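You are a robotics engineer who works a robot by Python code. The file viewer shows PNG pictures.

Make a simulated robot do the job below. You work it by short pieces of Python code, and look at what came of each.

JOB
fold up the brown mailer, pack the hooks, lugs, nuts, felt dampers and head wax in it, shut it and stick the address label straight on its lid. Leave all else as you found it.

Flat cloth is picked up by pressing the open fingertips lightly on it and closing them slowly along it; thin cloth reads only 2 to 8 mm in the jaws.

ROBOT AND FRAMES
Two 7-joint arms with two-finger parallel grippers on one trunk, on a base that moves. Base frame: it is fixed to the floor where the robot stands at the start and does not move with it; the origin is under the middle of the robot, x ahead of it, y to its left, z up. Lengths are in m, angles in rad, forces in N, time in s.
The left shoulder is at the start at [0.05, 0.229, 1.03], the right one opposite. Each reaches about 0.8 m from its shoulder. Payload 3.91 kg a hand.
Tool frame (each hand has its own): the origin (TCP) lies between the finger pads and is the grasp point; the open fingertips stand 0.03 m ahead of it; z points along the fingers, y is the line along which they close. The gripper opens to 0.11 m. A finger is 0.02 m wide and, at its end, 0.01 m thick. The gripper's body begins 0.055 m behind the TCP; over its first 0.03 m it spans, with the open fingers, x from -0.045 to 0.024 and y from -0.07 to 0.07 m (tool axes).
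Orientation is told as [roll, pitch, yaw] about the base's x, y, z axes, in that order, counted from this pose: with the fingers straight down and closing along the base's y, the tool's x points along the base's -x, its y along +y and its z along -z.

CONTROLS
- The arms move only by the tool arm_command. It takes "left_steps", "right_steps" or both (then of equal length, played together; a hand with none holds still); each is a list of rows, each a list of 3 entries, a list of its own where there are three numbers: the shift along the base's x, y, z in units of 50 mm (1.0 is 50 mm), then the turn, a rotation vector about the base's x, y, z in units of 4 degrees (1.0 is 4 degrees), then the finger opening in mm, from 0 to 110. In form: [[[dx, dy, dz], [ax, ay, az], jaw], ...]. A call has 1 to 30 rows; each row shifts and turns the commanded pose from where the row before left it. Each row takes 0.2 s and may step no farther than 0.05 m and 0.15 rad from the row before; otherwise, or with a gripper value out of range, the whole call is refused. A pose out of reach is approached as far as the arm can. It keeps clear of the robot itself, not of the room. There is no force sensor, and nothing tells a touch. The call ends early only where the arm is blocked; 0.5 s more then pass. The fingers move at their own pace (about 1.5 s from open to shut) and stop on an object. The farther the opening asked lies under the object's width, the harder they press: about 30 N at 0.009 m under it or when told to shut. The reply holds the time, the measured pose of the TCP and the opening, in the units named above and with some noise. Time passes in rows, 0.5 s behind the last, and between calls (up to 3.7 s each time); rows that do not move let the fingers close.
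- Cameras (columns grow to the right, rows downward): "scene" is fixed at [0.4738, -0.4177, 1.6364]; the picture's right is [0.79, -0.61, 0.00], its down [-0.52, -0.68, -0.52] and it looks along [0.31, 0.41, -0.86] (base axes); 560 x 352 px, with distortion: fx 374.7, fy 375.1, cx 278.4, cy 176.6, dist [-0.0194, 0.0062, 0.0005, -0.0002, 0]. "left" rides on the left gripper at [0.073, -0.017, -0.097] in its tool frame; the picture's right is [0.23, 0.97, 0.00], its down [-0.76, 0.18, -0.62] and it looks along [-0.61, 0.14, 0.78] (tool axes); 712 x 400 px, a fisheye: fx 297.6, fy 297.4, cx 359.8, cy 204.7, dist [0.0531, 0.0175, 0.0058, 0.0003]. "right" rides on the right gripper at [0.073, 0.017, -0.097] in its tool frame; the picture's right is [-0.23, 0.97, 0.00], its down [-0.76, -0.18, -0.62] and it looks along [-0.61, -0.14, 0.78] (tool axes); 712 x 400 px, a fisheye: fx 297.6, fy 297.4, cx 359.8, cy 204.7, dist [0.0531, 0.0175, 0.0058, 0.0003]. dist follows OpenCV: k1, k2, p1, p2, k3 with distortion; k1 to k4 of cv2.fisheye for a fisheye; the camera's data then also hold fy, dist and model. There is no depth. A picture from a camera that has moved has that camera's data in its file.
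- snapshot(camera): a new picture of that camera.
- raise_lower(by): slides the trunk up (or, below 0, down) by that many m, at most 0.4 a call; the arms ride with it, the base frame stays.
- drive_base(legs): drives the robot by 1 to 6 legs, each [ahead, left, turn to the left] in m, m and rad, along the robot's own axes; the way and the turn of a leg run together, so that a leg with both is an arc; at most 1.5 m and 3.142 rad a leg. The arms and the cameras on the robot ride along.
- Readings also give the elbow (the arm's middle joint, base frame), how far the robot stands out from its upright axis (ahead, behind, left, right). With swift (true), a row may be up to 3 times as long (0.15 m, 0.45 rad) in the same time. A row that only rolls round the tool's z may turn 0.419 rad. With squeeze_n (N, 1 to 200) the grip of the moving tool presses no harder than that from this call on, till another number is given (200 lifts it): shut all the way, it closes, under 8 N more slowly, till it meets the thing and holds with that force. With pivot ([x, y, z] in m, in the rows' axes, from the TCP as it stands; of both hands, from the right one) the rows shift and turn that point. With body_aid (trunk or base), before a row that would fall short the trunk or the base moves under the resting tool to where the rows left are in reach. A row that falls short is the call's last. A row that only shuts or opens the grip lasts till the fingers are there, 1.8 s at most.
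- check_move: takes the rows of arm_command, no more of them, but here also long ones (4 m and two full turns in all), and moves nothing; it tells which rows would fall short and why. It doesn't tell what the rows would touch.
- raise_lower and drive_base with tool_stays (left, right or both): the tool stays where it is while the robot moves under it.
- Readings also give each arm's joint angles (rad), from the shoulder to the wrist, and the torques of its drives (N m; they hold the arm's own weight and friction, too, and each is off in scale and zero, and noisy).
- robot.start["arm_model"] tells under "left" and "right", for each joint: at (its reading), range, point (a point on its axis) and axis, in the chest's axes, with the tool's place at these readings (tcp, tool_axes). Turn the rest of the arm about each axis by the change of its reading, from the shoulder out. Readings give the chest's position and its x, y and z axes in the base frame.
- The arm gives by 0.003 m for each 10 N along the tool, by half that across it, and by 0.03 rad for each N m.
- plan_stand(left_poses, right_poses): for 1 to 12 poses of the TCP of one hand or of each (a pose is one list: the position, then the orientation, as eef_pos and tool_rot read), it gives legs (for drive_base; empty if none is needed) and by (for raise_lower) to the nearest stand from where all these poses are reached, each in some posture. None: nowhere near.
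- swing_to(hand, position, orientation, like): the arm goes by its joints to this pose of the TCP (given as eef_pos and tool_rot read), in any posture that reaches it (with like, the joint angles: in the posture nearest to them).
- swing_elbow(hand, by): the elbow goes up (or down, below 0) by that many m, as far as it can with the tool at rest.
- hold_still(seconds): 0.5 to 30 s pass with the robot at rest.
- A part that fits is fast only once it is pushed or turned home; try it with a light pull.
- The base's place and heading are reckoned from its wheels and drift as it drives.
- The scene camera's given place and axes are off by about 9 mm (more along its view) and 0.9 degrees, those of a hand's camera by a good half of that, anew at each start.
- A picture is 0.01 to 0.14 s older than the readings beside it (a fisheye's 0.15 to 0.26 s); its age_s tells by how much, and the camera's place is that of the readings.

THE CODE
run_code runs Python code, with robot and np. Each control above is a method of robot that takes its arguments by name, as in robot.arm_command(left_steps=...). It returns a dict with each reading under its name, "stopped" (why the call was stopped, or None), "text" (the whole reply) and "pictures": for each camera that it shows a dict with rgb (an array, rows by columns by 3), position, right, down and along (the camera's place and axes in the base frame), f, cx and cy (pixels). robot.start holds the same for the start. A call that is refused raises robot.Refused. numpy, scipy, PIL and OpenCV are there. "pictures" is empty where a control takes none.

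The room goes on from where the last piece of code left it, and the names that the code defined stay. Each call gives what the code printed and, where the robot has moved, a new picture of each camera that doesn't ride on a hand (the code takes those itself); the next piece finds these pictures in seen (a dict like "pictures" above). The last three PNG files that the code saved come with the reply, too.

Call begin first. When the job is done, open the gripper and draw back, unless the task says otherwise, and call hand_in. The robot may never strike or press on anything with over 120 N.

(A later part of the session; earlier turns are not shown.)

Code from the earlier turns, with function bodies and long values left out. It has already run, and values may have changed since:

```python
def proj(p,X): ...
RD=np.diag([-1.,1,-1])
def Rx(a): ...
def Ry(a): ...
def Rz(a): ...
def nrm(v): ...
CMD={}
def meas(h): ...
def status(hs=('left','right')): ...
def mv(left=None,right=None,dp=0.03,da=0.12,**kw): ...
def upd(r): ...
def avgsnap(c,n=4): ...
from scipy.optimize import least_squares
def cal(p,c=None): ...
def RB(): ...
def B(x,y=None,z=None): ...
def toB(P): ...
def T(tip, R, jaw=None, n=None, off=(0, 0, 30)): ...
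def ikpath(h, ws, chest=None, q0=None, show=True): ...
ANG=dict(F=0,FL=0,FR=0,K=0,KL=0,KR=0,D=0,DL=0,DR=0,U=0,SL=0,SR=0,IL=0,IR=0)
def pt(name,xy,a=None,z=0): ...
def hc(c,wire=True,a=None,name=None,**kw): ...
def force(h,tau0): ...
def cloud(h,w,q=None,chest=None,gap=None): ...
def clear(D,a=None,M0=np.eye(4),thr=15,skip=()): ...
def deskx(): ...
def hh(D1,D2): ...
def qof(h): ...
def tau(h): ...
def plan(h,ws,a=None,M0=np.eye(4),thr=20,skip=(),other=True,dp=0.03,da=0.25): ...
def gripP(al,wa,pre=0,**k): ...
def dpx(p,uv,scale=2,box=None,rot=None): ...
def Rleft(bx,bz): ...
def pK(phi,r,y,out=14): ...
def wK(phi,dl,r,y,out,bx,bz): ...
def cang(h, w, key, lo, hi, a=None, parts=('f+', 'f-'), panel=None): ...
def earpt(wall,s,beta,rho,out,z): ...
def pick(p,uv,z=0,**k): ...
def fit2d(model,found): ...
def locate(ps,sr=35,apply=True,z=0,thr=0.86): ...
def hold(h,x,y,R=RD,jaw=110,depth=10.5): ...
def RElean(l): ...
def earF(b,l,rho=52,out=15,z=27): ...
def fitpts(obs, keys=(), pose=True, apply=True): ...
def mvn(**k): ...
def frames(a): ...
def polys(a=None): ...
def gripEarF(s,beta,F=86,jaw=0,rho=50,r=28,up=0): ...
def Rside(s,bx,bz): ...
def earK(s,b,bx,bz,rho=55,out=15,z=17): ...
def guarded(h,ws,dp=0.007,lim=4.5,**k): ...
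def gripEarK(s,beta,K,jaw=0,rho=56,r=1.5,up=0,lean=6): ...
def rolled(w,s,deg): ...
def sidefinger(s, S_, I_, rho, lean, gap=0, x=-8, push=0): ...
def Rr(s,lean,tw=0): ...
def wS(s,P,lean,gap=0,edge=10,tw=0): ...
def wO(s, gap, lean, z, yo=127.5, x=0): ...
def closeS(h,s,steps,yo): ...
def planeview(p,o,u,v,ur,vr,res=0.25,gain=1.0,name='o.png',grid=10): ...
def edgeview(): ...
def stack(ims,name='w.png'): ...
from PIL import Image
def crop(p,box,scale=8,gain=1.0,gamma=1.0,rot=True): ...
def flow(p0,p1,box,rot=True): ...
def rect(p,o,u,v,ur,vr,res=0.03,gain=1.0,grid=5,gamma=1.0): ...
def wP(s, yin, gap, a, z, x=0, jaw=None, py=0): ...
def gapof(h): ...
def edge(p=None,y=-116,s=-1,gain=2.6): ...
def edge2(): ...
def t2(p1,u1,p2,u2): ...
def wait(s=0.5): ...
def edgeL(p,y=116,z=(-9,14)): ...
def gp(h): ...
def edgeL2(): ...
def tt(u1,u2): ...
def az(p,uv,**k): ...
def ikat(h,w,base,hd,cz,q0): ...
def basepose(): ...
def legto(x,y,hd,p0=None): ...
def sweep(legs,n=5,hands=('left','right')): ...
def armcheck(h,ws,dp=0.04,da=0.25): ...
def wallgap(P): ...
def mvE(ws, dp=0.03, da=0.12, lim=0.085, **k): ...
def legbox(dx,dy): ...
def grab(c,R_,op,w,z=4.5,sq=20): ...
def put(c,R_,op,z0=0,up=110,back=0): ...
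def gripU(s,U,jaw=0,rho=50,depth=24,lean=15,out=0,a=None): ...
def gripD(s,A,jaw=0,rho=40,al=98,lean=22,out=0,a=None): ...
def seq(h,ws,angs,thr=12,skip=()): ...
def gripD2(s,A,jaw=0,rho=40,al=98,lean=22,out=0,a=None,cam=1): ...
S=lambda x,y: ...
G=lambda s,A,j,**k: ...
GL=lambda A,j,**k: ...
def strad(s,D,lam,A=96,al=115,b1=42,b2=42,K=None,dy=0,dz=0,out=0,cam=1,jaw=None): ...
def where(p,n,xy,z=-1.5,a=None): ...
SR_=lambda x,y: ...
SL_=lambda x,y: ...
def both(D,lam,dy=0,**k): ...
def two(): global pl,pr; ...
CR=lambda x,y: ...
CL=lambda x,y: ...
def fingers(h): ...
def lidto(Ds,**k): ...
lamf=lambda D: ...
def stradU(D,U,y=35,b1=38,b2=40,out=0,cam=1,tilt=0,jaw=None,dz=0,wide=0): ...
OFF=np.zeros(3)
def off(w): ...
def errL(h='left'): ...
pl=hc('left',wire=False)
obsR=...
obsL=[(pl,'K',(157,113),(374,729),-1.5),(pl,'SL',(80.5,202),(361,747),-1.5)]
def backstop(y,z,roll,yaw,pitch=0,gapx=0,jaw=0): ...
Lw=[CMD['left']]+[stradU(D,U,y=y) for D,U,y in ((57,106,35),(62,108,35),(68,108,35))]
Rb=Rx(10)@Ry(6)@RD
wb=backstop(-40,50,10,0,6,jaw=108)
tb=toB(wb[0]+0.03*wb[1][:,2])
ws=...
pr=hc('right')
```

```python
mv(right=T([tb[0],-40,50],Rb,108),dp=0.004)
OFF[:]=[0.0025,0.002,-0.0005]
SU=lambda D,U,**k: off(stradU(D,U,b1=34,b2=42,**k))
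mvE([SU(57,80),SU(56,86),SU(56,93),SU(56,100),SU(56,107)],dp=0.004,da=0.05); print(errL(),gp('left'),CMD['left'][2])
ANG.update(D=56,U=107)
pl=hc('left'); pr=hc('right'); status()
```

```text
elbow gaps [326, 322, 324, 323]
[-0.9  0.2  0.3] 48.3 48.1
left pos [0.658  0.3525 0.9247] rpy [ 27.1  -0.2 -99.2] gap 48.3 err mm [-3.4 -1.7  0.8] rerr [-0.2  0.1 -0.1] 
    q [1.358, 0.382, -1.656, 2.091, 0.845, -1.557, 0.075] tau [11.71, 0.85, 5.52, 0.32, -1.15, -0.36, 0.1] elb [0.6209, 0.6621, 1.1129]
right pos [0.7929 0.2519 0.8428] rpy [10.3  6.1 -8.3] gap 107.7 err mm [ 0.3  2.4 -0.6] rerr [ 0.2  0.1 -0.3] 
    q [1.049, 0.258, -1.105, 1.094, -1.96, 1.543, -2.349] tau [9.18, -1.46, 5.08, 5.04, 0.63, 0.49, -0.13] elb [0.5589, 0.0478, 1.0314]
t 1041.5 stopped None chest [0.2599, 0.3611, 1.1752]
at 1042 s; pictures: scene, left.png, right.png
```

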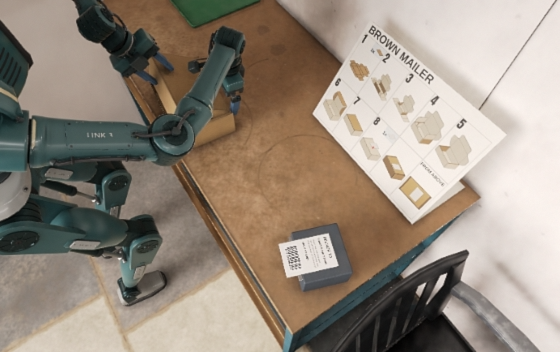

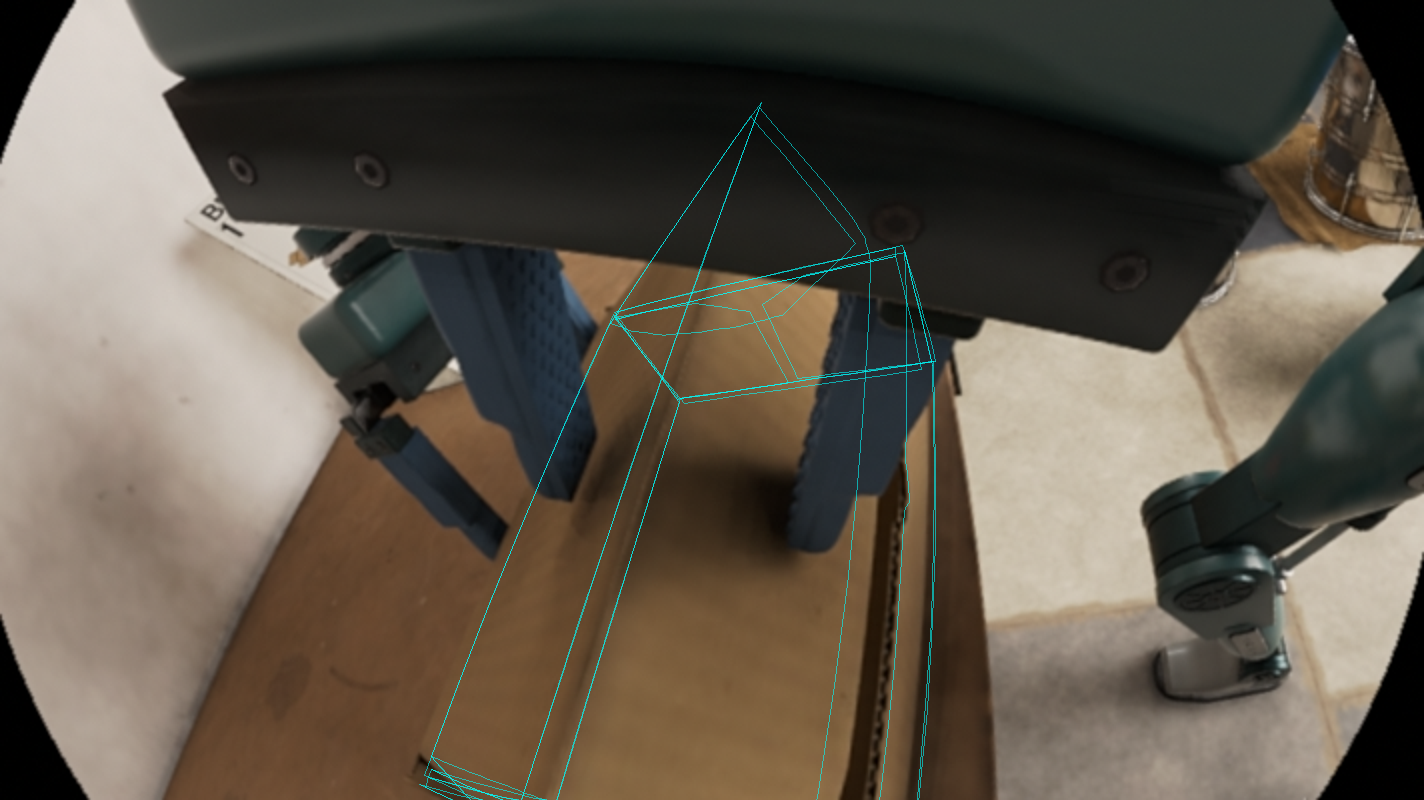

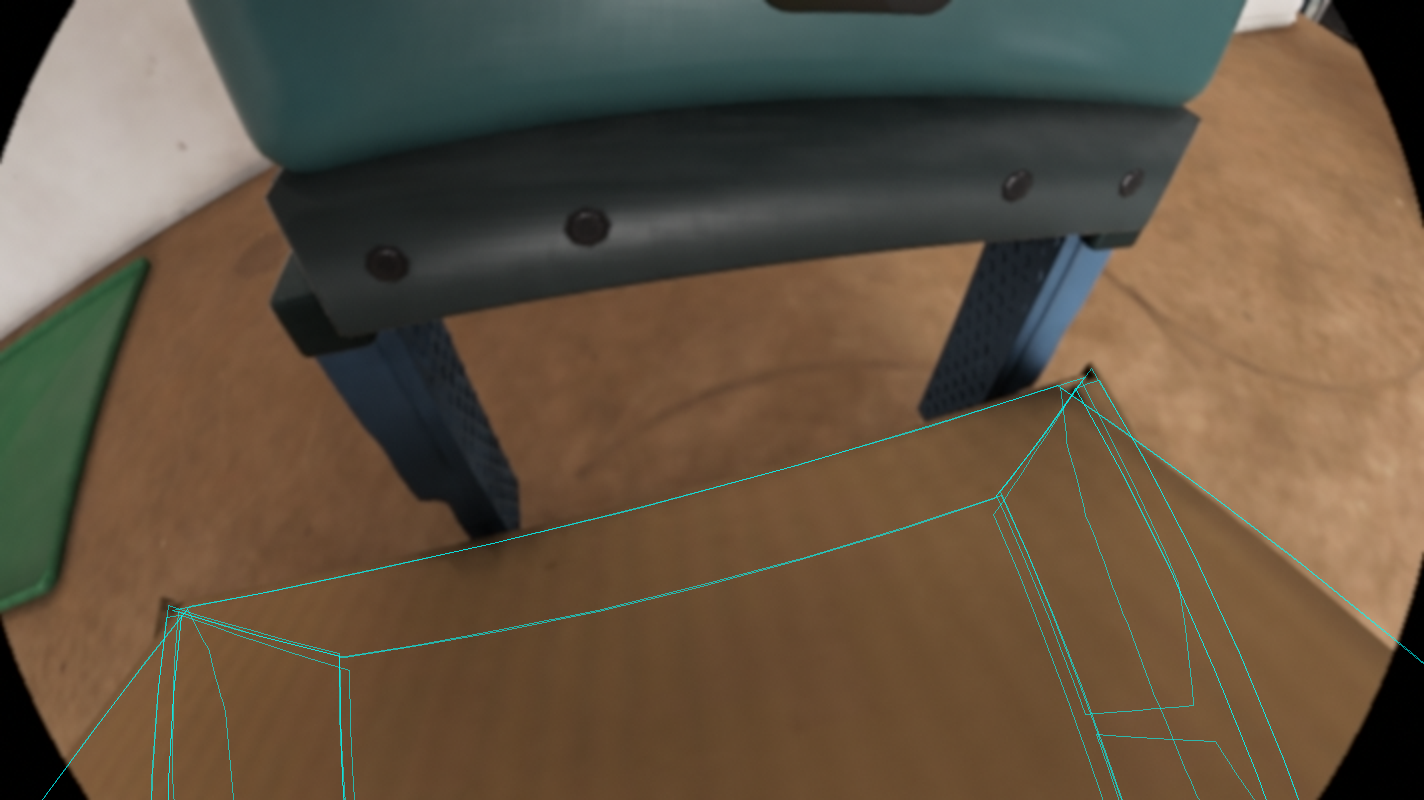

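```python
def linefit(p,items,keys):
    q=cal(p)
    def res(x):
        a=dict(ANG); a.update(dict(zip(keys,x[1:]))); out=[]
        for n,fx,z,uv in items:
            L=np.array([proj(q,B(pt(n,(fx,y),a=a,z=z)+[x[0],0,0])) for y in np.linspace(-113,125,120)]); u=dpx(p,uv)
            d=np.linalg.norm(L-u,axis=1); i=min(max(d.argmin(),1),118); t=nrm(L[i+1]-L[i-1]); out.append(t[0]*(u-L[i])[1]-t[1]*(u-L[i])[0])
        return out
    s=least_squares(res,[0.]+[ANG[k] for k in keys]); print(s.x.round(1),np.round(s.fun,1)); return s.x
Image.fromarray(crop(pl,(190,200,520,400),4,gain=1.8)).save('l.png')
```

```text
at 1042 s; pictures: l.png
```

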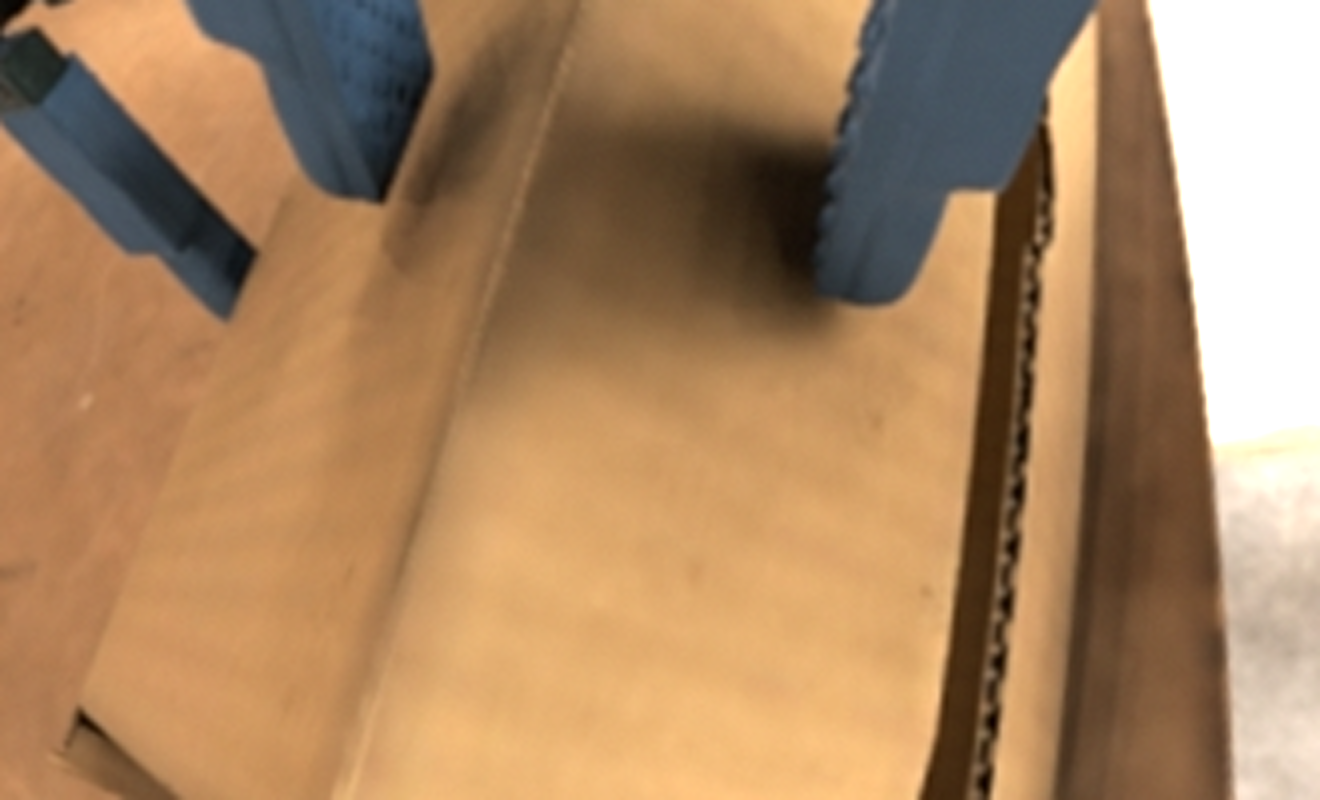

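```python
C=lambda x,y:((190+x/4)*2,(200+y/4)*2)
ANG['F']=89
x=linefit(pl,[('D',157,-3,C(150,520)),('D',311.5,-2,C(405,560)),('U',384.5,-3,C(968,500)),('F',-156,0,C(1003,500)),('floor',-80,-3,C(1082,500))],['D','U','F'])
a=dict(ANG,D=x[1],U=x[2],F=x[3]); print('tip',pt('U',(384.5,50),a=a,z=-3).round(1),'wall',pt('F',(-156,50),a=a,z=0).round(1))
print('left fingers',[toB(meas('left')[0]+meas('left')[1]@np.array([0,k*gp('left')/2,29])/1000).round(1) for k in (1,-1)])
```

```text
[  4.7  58.9 100.5  86. ] [-0.3  0.  -0.   0.   0.2]
tip [-80.9  50.   88.9] wall [-82.3  50.   75.9]
left fingers [array([-21.4,  35.1, 145.9]), array([-64.4,  35.1, 123.9])]
at 1042 s; pictures: none, as the robot has not moved
```

```python
OFF[:]=np.array([0.003,0.0018,-0.0005])+RB()@np.array([0.0045,0,0])
mvE([SU(58.5,105),SU(61,105),SU(63.5,105)],dp=0.003,da=0.04); print(errL())
pl=avgsnap('left',3); Image.fromarray(crop(pl,(190,200,520,400),4,gain=1.8)).save('l.png')
```

```text
elbow gaps [325, 326, 323]
[ 5.2  0.6 -0.4]
at 1045 s; pictures: scene, l.png
```

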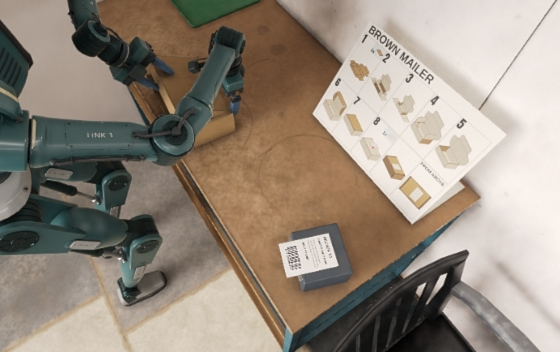

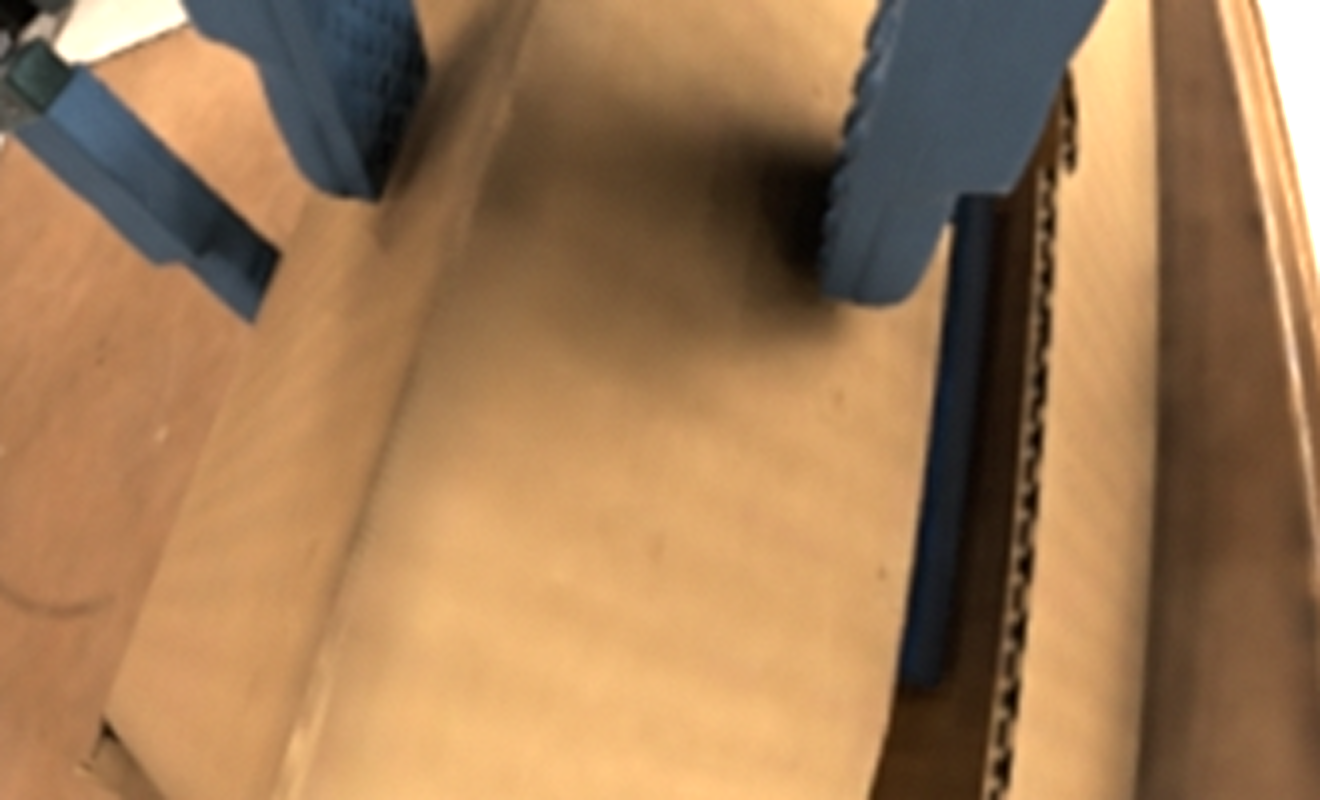

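```python
mvE([SU(66,102),SU(68,99)],dp=0.003,da=0.04)
def topF(D,tilt,jaw,b1=34,y=35,dz=0):
    a=dict(ANG,D=D); P1=pt('D',(311.5-b1,y),a=a,z=-3-dz)
    R=Ry(-tilt)@Rz(-90)@RD
    return off(T(P1,R,jaw,off=(0,jaw/2,29)))
print(np.round(RB().T@CMD['left'][1],2),np.round(RB().T@topF(68,36,50)[1],2), toB(CMD['left'][0]).round(1), toB(topF(68,36,CMD['left'][2])[0]).round(1))
pl=avgsnap('left',3); Image.fromarray(crop(pl,(190,200,520,400),4,gain=1.8)).save('l.png')
```

```text
elbow gaps [326, 325]
[[-0.    0.83  0.56]
 [ 1.    0.    0.  ]
 [-0.    0.56 -0.83]] [[-0.    0.81  0.59]
 [ 1.    0.    0.  ]
 [-0.    0.59 -0.81]] [-63.3  37.3 132.4] [-63.6  37.3 131.2]
at 1047 s; pictures: scene, l.png
```

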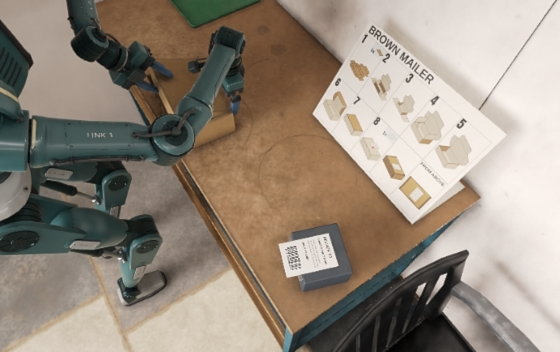

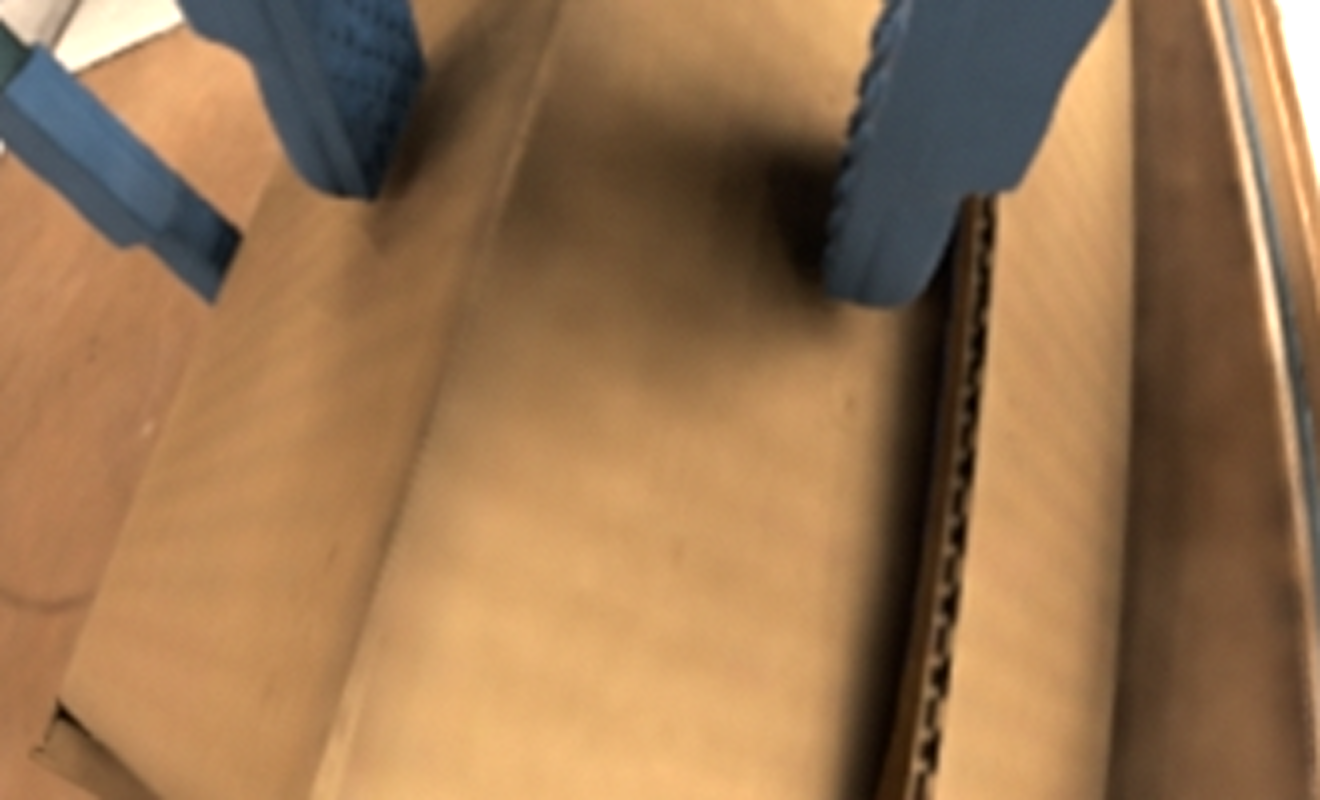

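```python
ANG.update(D=69,U=97,F=86)
mvE([topF(69,30,58),topF(69.5,24,68)],dp=0.004,da=0.05)
ws=[T([112,-40,50],Rb,108),T([122,-45,130],Rb,108),T([110,-160,140],Rb,108),T([-15,-215,150],Rz(20)@Rx(35)@Ry(-12)@RD,100)]
if plan('right',ws,thr=14): mv(right=ws[0],dp=0.012); mv(right=ws[1:])
pl=hc('left',wire=False); pr=hc('right'); status()
```

```text
elbow gaps [323, 324]
every row is in reach
left pos [0.6436 0.3545 0.898 ] rpy [ 24.4   0.1 -99.1] gap 68.6 err mm [-1.5 -2.2  1.2] rerr [ 0.  -0.4  0.1] 
    q [1.316, 0.377, -1.7, 2.087, 0.831, -1.538, 0.099] tau [10.56, -0.98, 5.14, 2.1, 0.04, -0.22, 0.05] elb [0.6169, 0.6618, 1.0978]
right pos [0.6564 0.0832 0.9373] rpy [35.3 -9.6  4. ] gap 99.8 err mm [ 0.4  1.9 -0.7] rerr [-0.3  0.2 -0. ] 
    q [0.564, 1.129, -0.616, 1.897, -1.408, 1.3, -2.822] tau [5.84, 7.69, 6.51, 2.22, 0.35, -0.2, 0.11] elb [0.3637, -0.1526, 1.0655]
t 1052.4 stopped None chest [0.2604, 0.3611, 1.1748]
at 1052 s; pictures: scene, left.png, right.png
```

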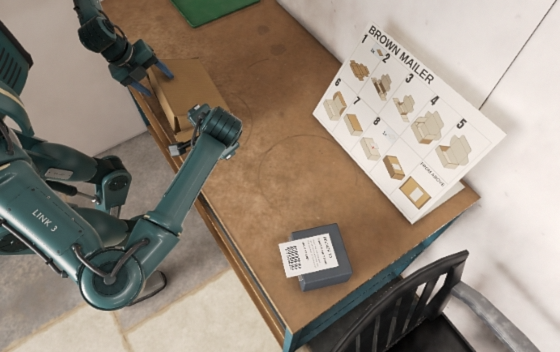

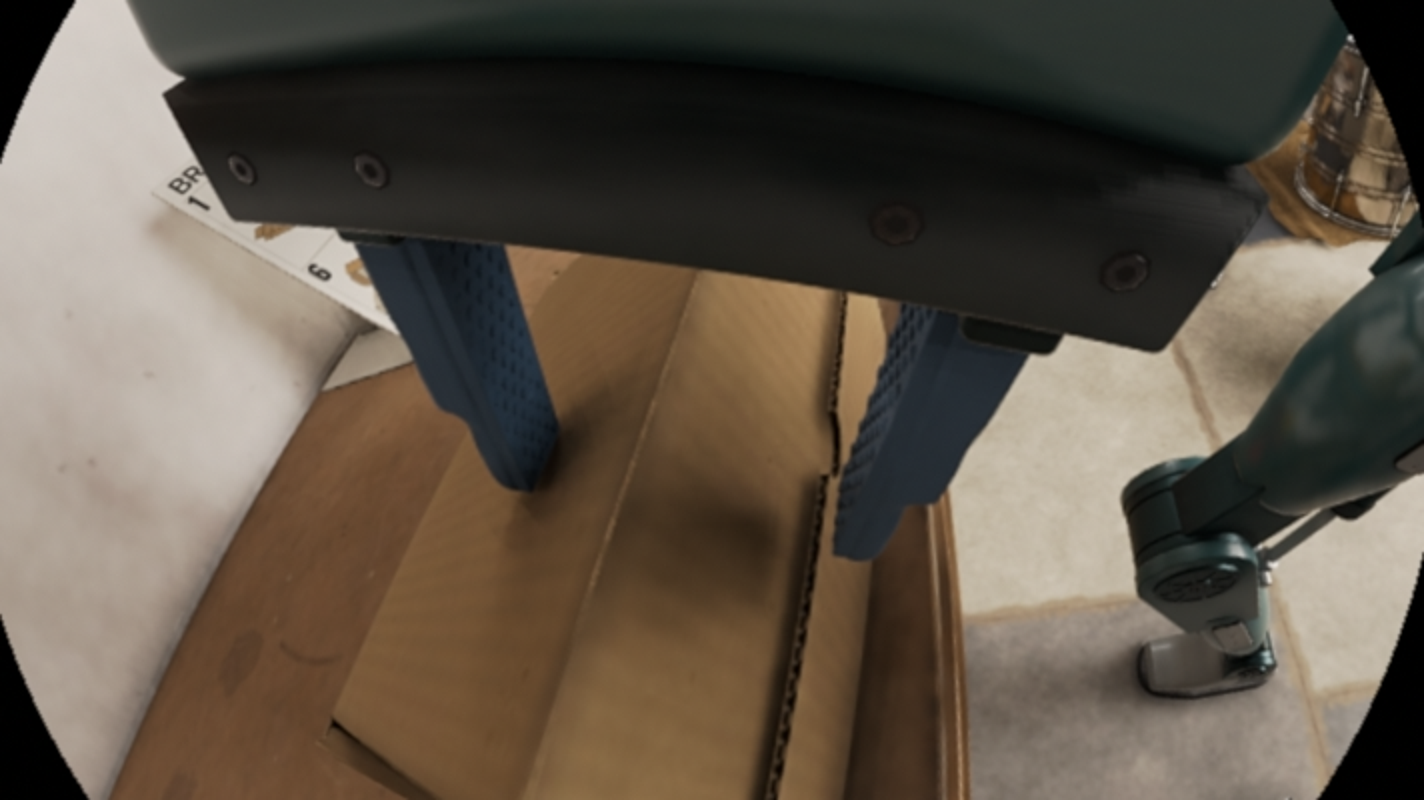

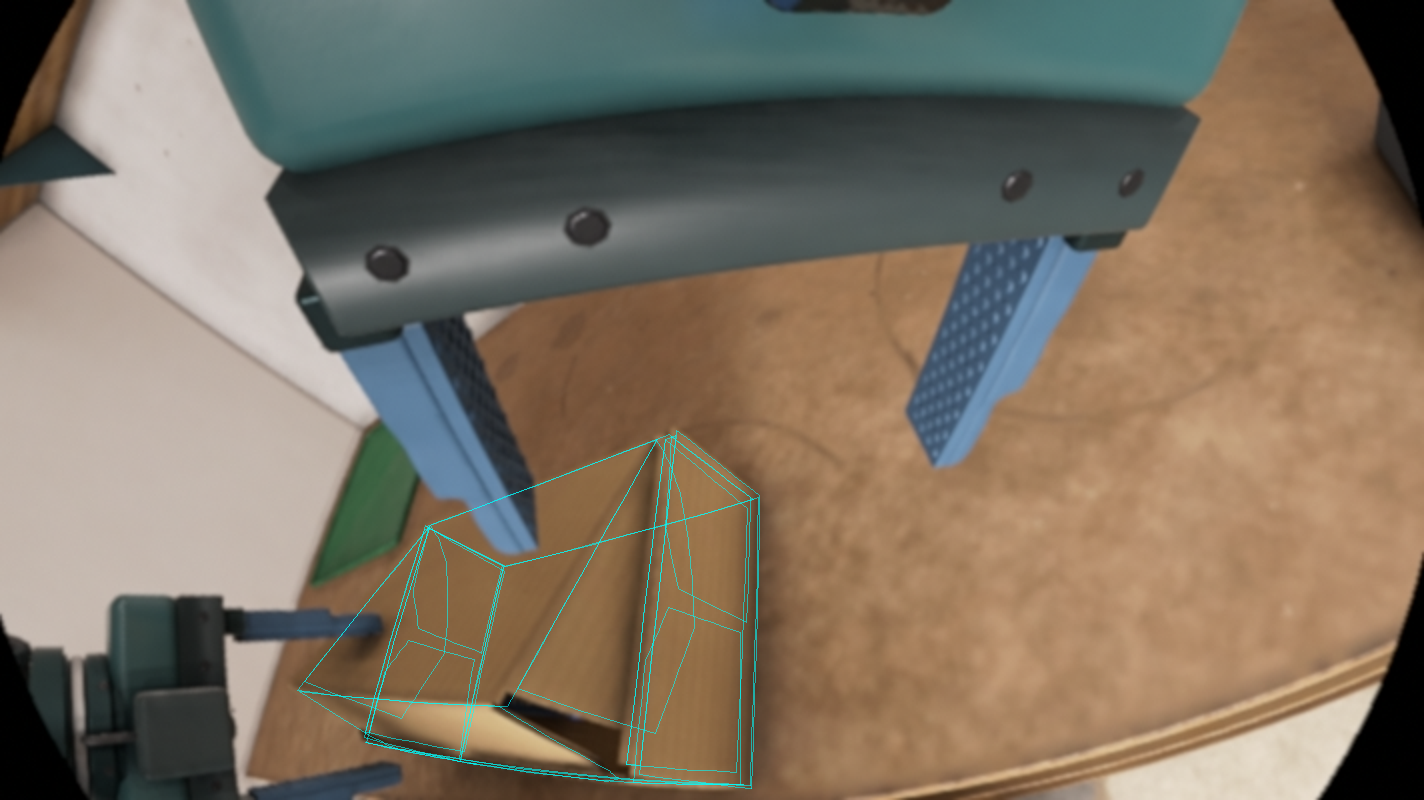

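```python
OFF[:]=np.array([0.002,0.002,-0.0005])+RB()@np.array([0.003,0,0])
t0=tau('left')
ok=guarded('left',[topF(73,20,72),topF(77,16,72),topF(81,12,72),topF(85,9,72),topF(88,7,72)],dp=0.005,lim=6.5)
ANG.update(D=88,U=88)
print(force('left',t0))
pl=hc('left',wire=False); pr=hc('right'); status()
```

```text
lag 3.4; lag 3.3; lag 3.2; lag 1.4; lag 2.8; 
[0.9456 0.1599 1.3604]
left pos [0.6362 0.3563 0.8719] rpy [  7.3   0.2 -99.3] gap 71.2 err mm [-2.  -1.5  1.3] rerr [ 0.1 -0.4 -0.2] 
    q [1.271, 0.368, -1.637, 1.918, 1.119, -1.497, -0.086] tau [10.96, -0.47, 6.13, 1.98, -0.01, 0.12, 0.02] elb [0.6135, 0.6562, 1.0903]
right pos [0.6582 0.0826 0.9361] rpy [35.4 -9.4  4. ] gap 99.8 err mm [ 2.2  1.3 -1.9] rerr [-0.3  0.4 -0. ] 
    q [0.569, 1.126, -0.618, 1.894, -1.408, 1.304, -2.819] tau [5.61, 7.83, 7.37, 2.71, 0.41, -0.29, 0.06] elb [0.3684, -0.1522, 1.0637]
t 1056.0 stopped None chest [0.2603, 0.361, 1.1747]
at 1056 s; pictures: scene, left.png, right.png
```

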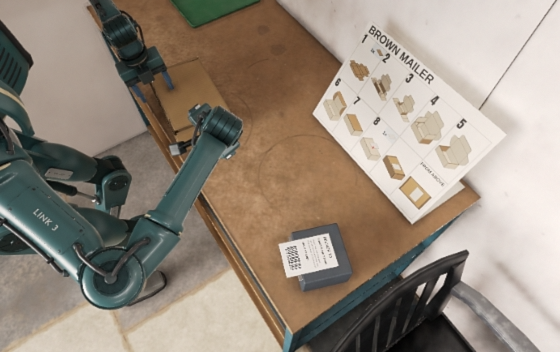

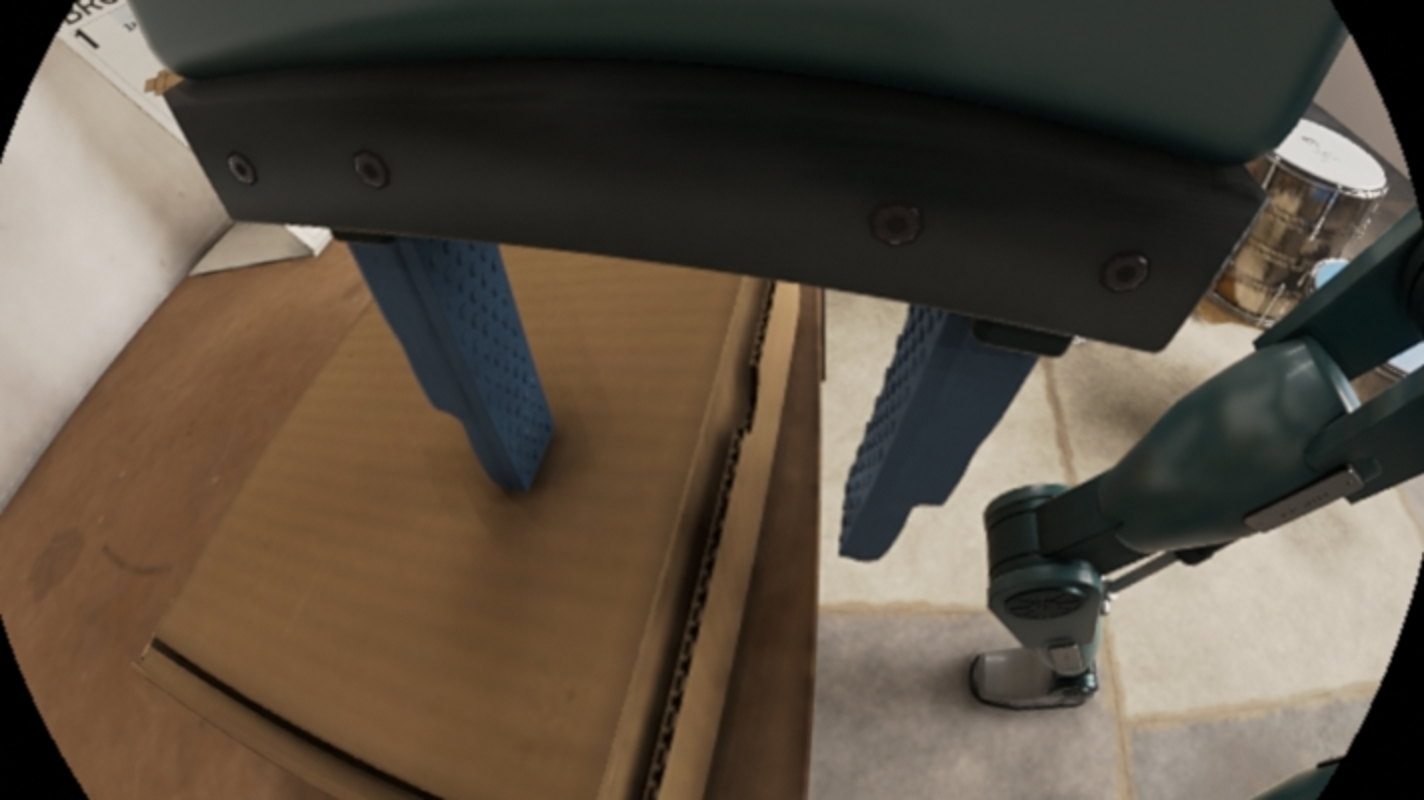

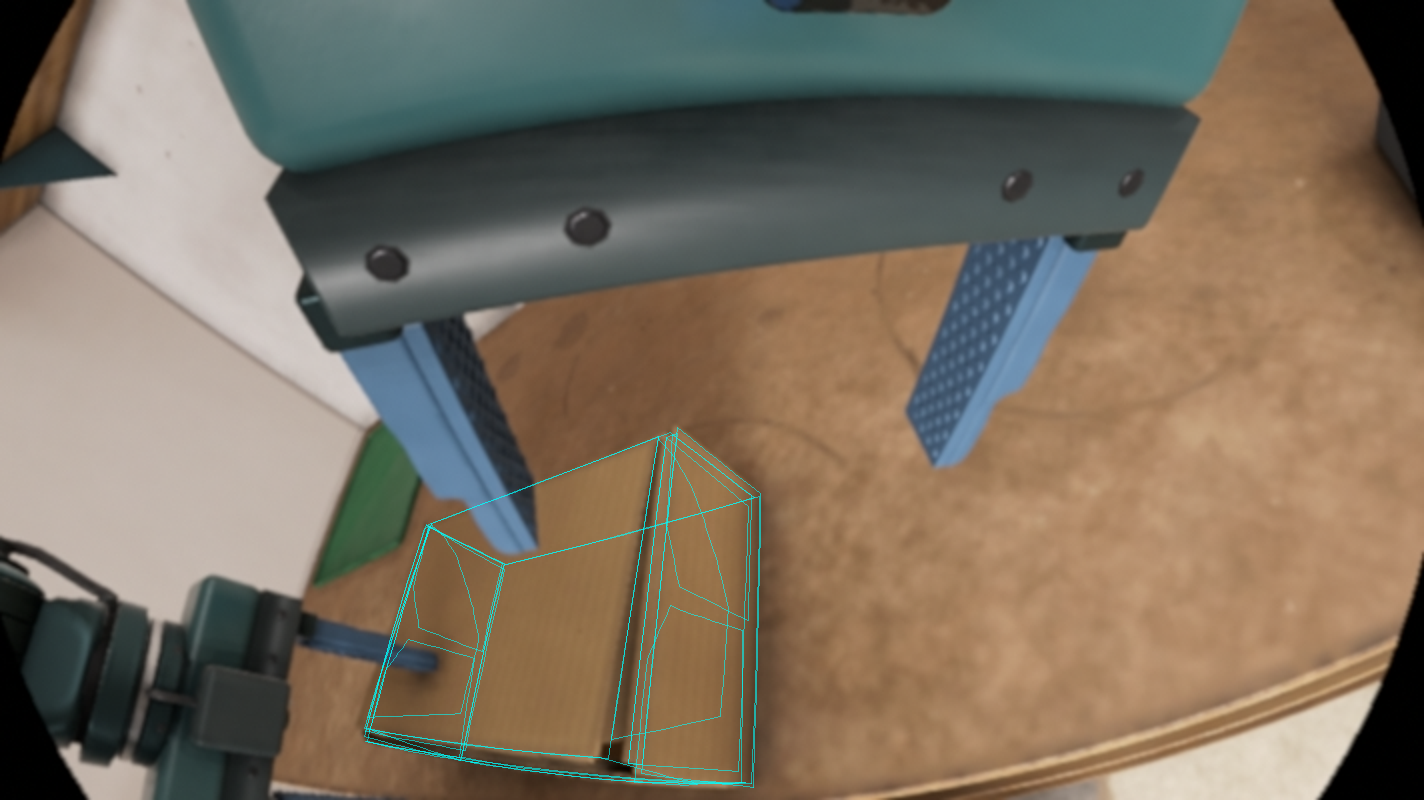

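```python
t0=tau('left')
for D in (89.5,90.7,91.7,92.7):
    mv(left=topF(D,7,72),dp=0.003); f=force('left',t0); tz=toB(meas('left')[0]+meas('left')[1]@np.array([0,gp('left')/2,30])/1000)
    print(D,f.round(1),tz.round(1),errL())
    if abs(f[2])>7: break
upd(robot.hold_still(seconds=3))
pl=hc('left',wire=False); pr=hc('right',wire=False)
```

```text
89.5 [ 1.2 -1.8 -2.3] [-38.1  35.3  79.5] [4.1 0.3 0.8]
90.7 [ 1.2 -1.  -1.8] [-39.8  35.   77.7] [2.3 0.1 1.5]
91.7 [ 0.1 -0.7 -0.9] [-38.4  34.1  74.1] [ 3.6 -0.8 -0. ]
92.7 [-0.1 -0.4 -2.2] [-38.6  35.9  72.7] [3.4 1.  0.6]
at 1061 s; pictures: scene, left.png, right.png
```

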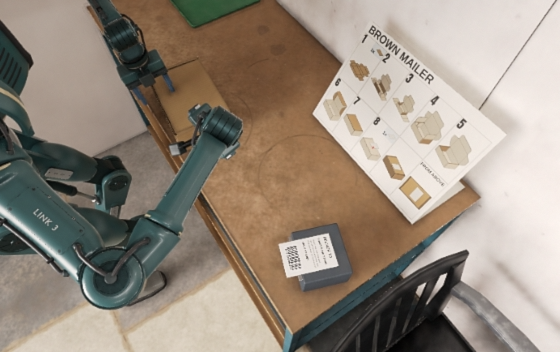

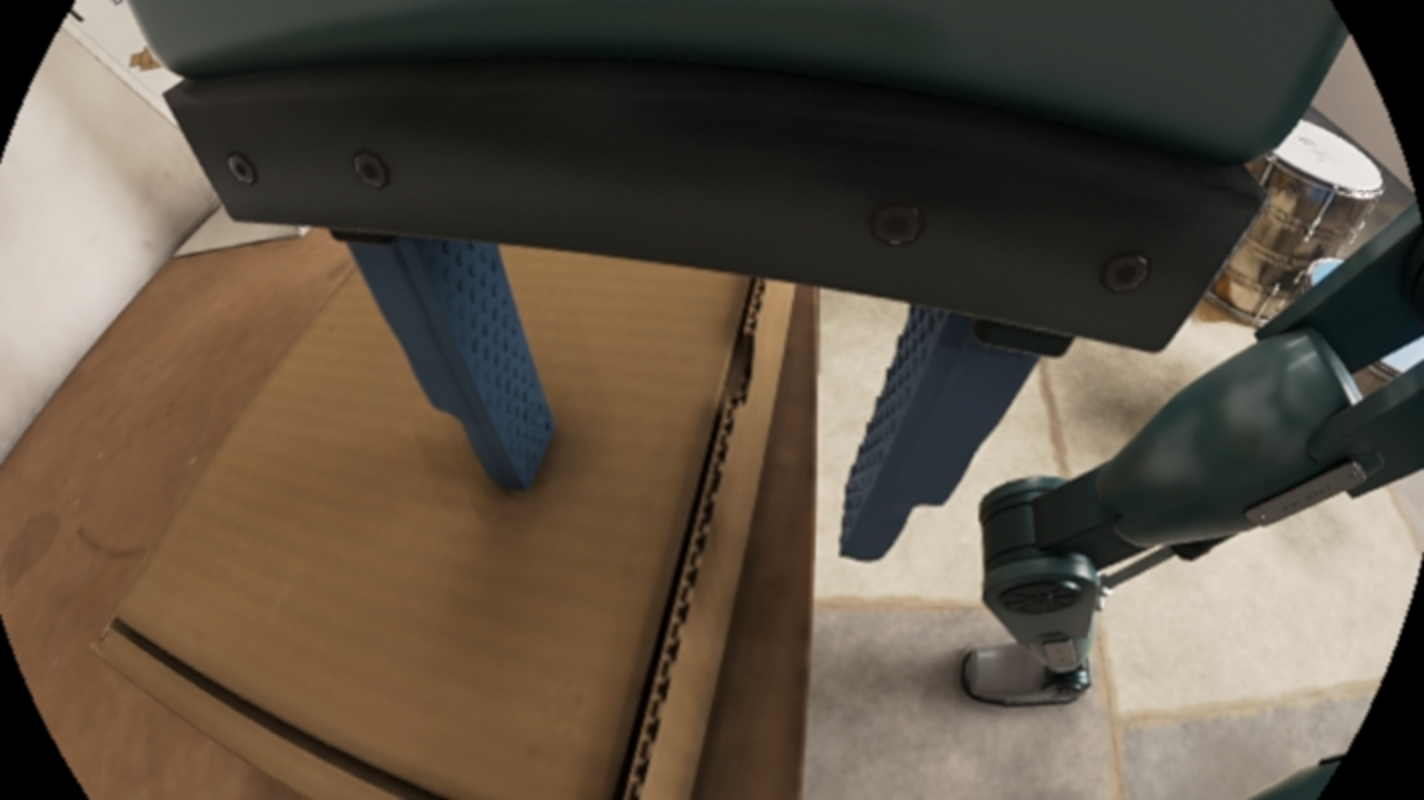

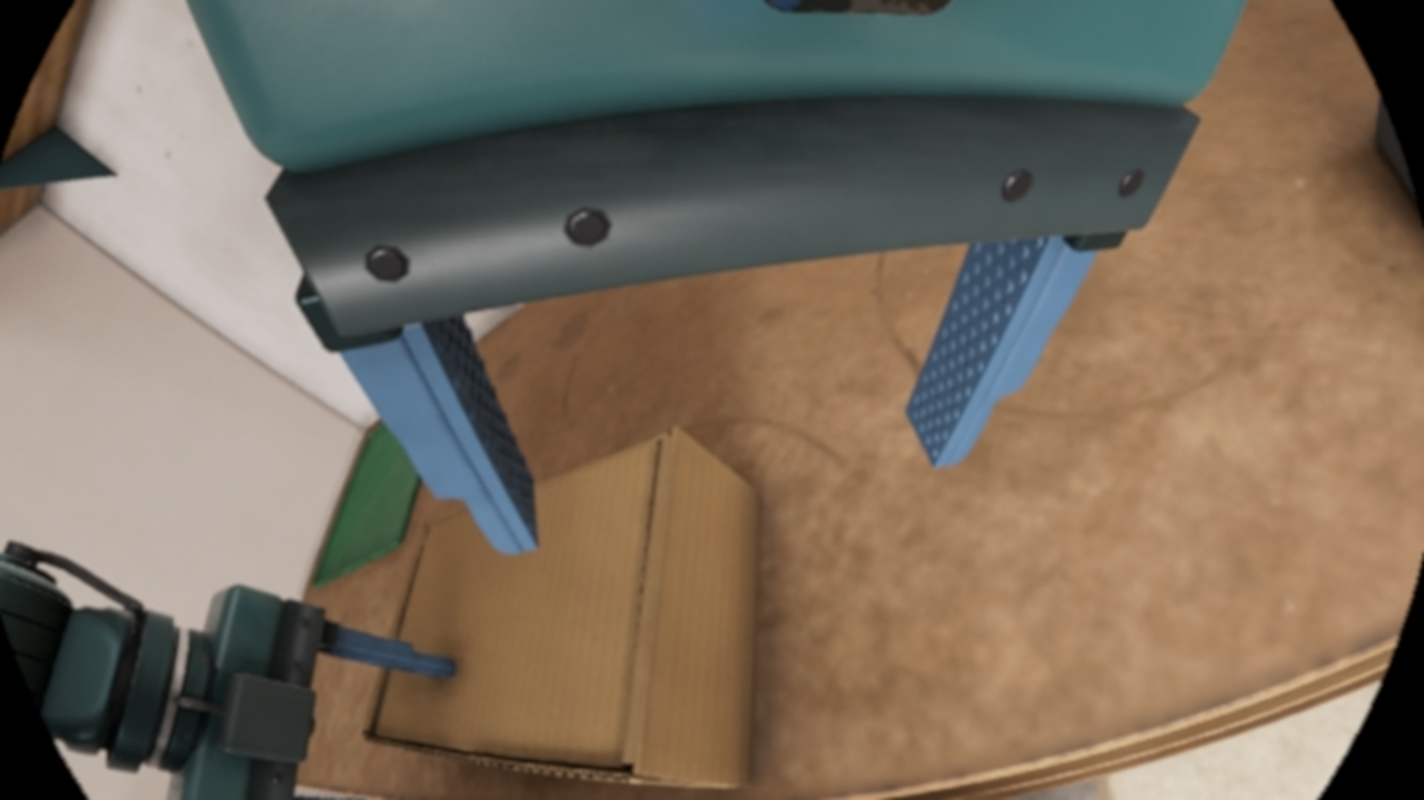

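```python
for D in (93.6,94.5,95.3):
    mv(left=topF(D,7,72),dp=0.003); f=force('left',t0); tz=toB(meas('left')[0]+meas('left')[1]@np.array([0,gp('left')/2,30])/1000)
    print(D,f.round(1),tz.round(1),errL())
    if abs(f[2])>5: break
upd(robot.hold_still(seconds=4))
p0=avgsnap('right',3)
mv(left=topF(89,7,72),dp=0.003); mv(left=topF(89,7,72,dz=45),dp=0.01)
upd(robot.hold_still(seconds=2))
pl=hc('left',wire=False); pr=avgsnap('right',3)
Image.fromarray(np.hstack([crop(p0,(170,200,400,400),3,gain=1.3),crop(pr,(170,200,400,400),3,gain=1.3)])).save('r.png')
```

```text
93.6 [ 2.1  2.5 -8.1] [-38.2  36.   72.5] [3.6 1.  2.4]
at 1070 s; pictures: scene, left.png, r.png
```

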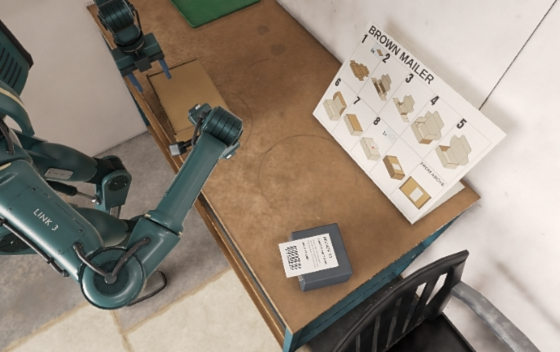

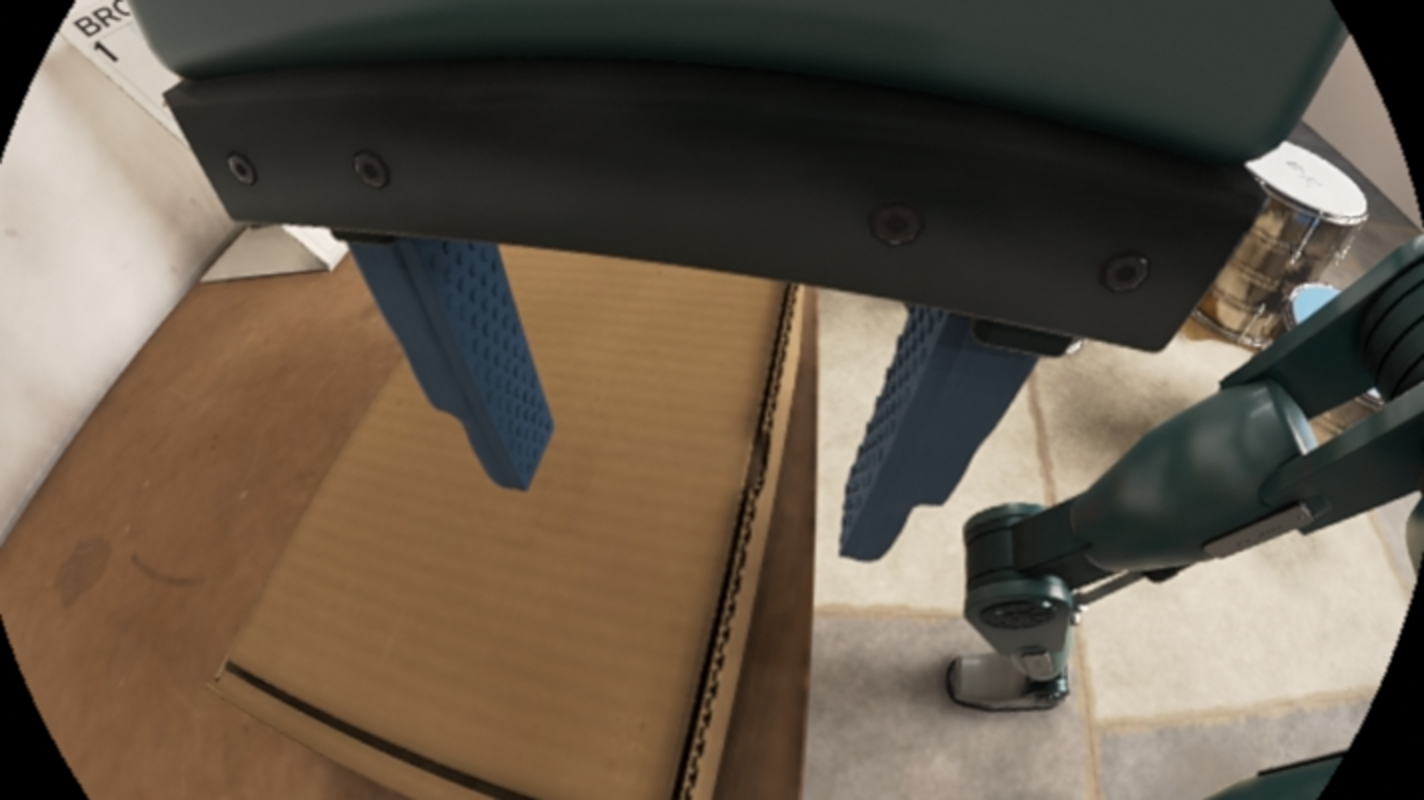

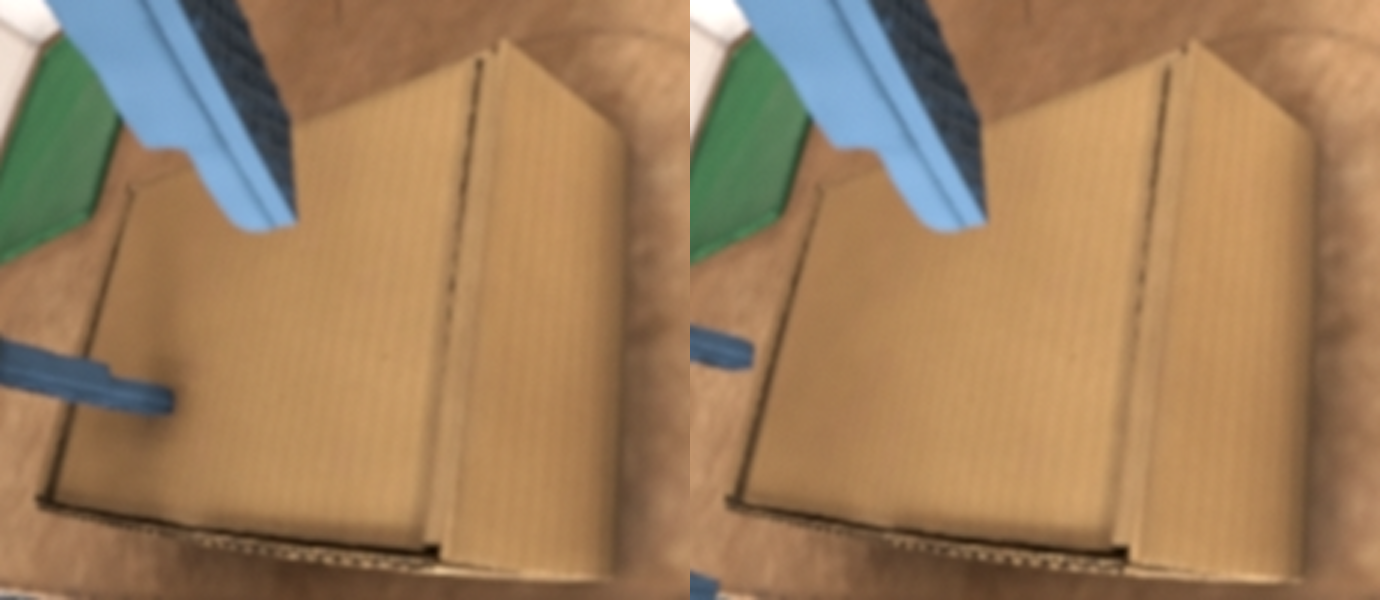

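```python
ANG.update(D=91.5,U=88,F=88); OFF[:]=0
wl=T([-30,110,190],Rz(-90)@RD,100)
mvE(wl)
def W(tip,R,jaw=None,off=(0,0,30)): return (np.array(tip,float)-R@np.array(off,float)/1000,R,jaw,None)
ws=[W([0.64,-0.08,0.98],Rx(12)@Rz(-10)@RD,100),W([0.655,-0.225,0.95],Rz(-25)@RD,100)]
print(plan('right',ws)); mv(right=ws)
pr=hc('right',wire=False); status()
```

```text
elbow gaps [286, 280]
every row is in reach
True
left pos [0.6951 0.4197 0.9838] rpy [ -0.1   0.3 -99.1] gap 99.4 err mm [-0.5 -2.5 -0.2] rerr [0.4 0.1 0.1] 
    q [1.457, 0.534, -1.442, 1.822, 1.492, -1.669, -0.384] tau [13.32, -0.36, 6.42, 0.42, 0.1, -0.11, 0.01] elb [0.61, 0.7068, 1.1466]
right pos [ 0.6573 -0.2243  0.9783] rpy [  0.3   0.1 -24.9] gap 99.8 err mm [ 2.3  0.7 -1.7] rerr [ 0.3 -0.   0.1] 
    q [0.88, 1.26, -0.661, 1.311, -1.82, 1.751, -2.841] tau [5.36, 10.33, 6.66, 1.86, 0.02, -0.03, -0.02] elb [0.3683, -0.1664, 1.1223]
t 1074.4 stopped None chest [0.2593, 0.3604, 1.1777]
at 1074 s; pictures: scene, right.png
```

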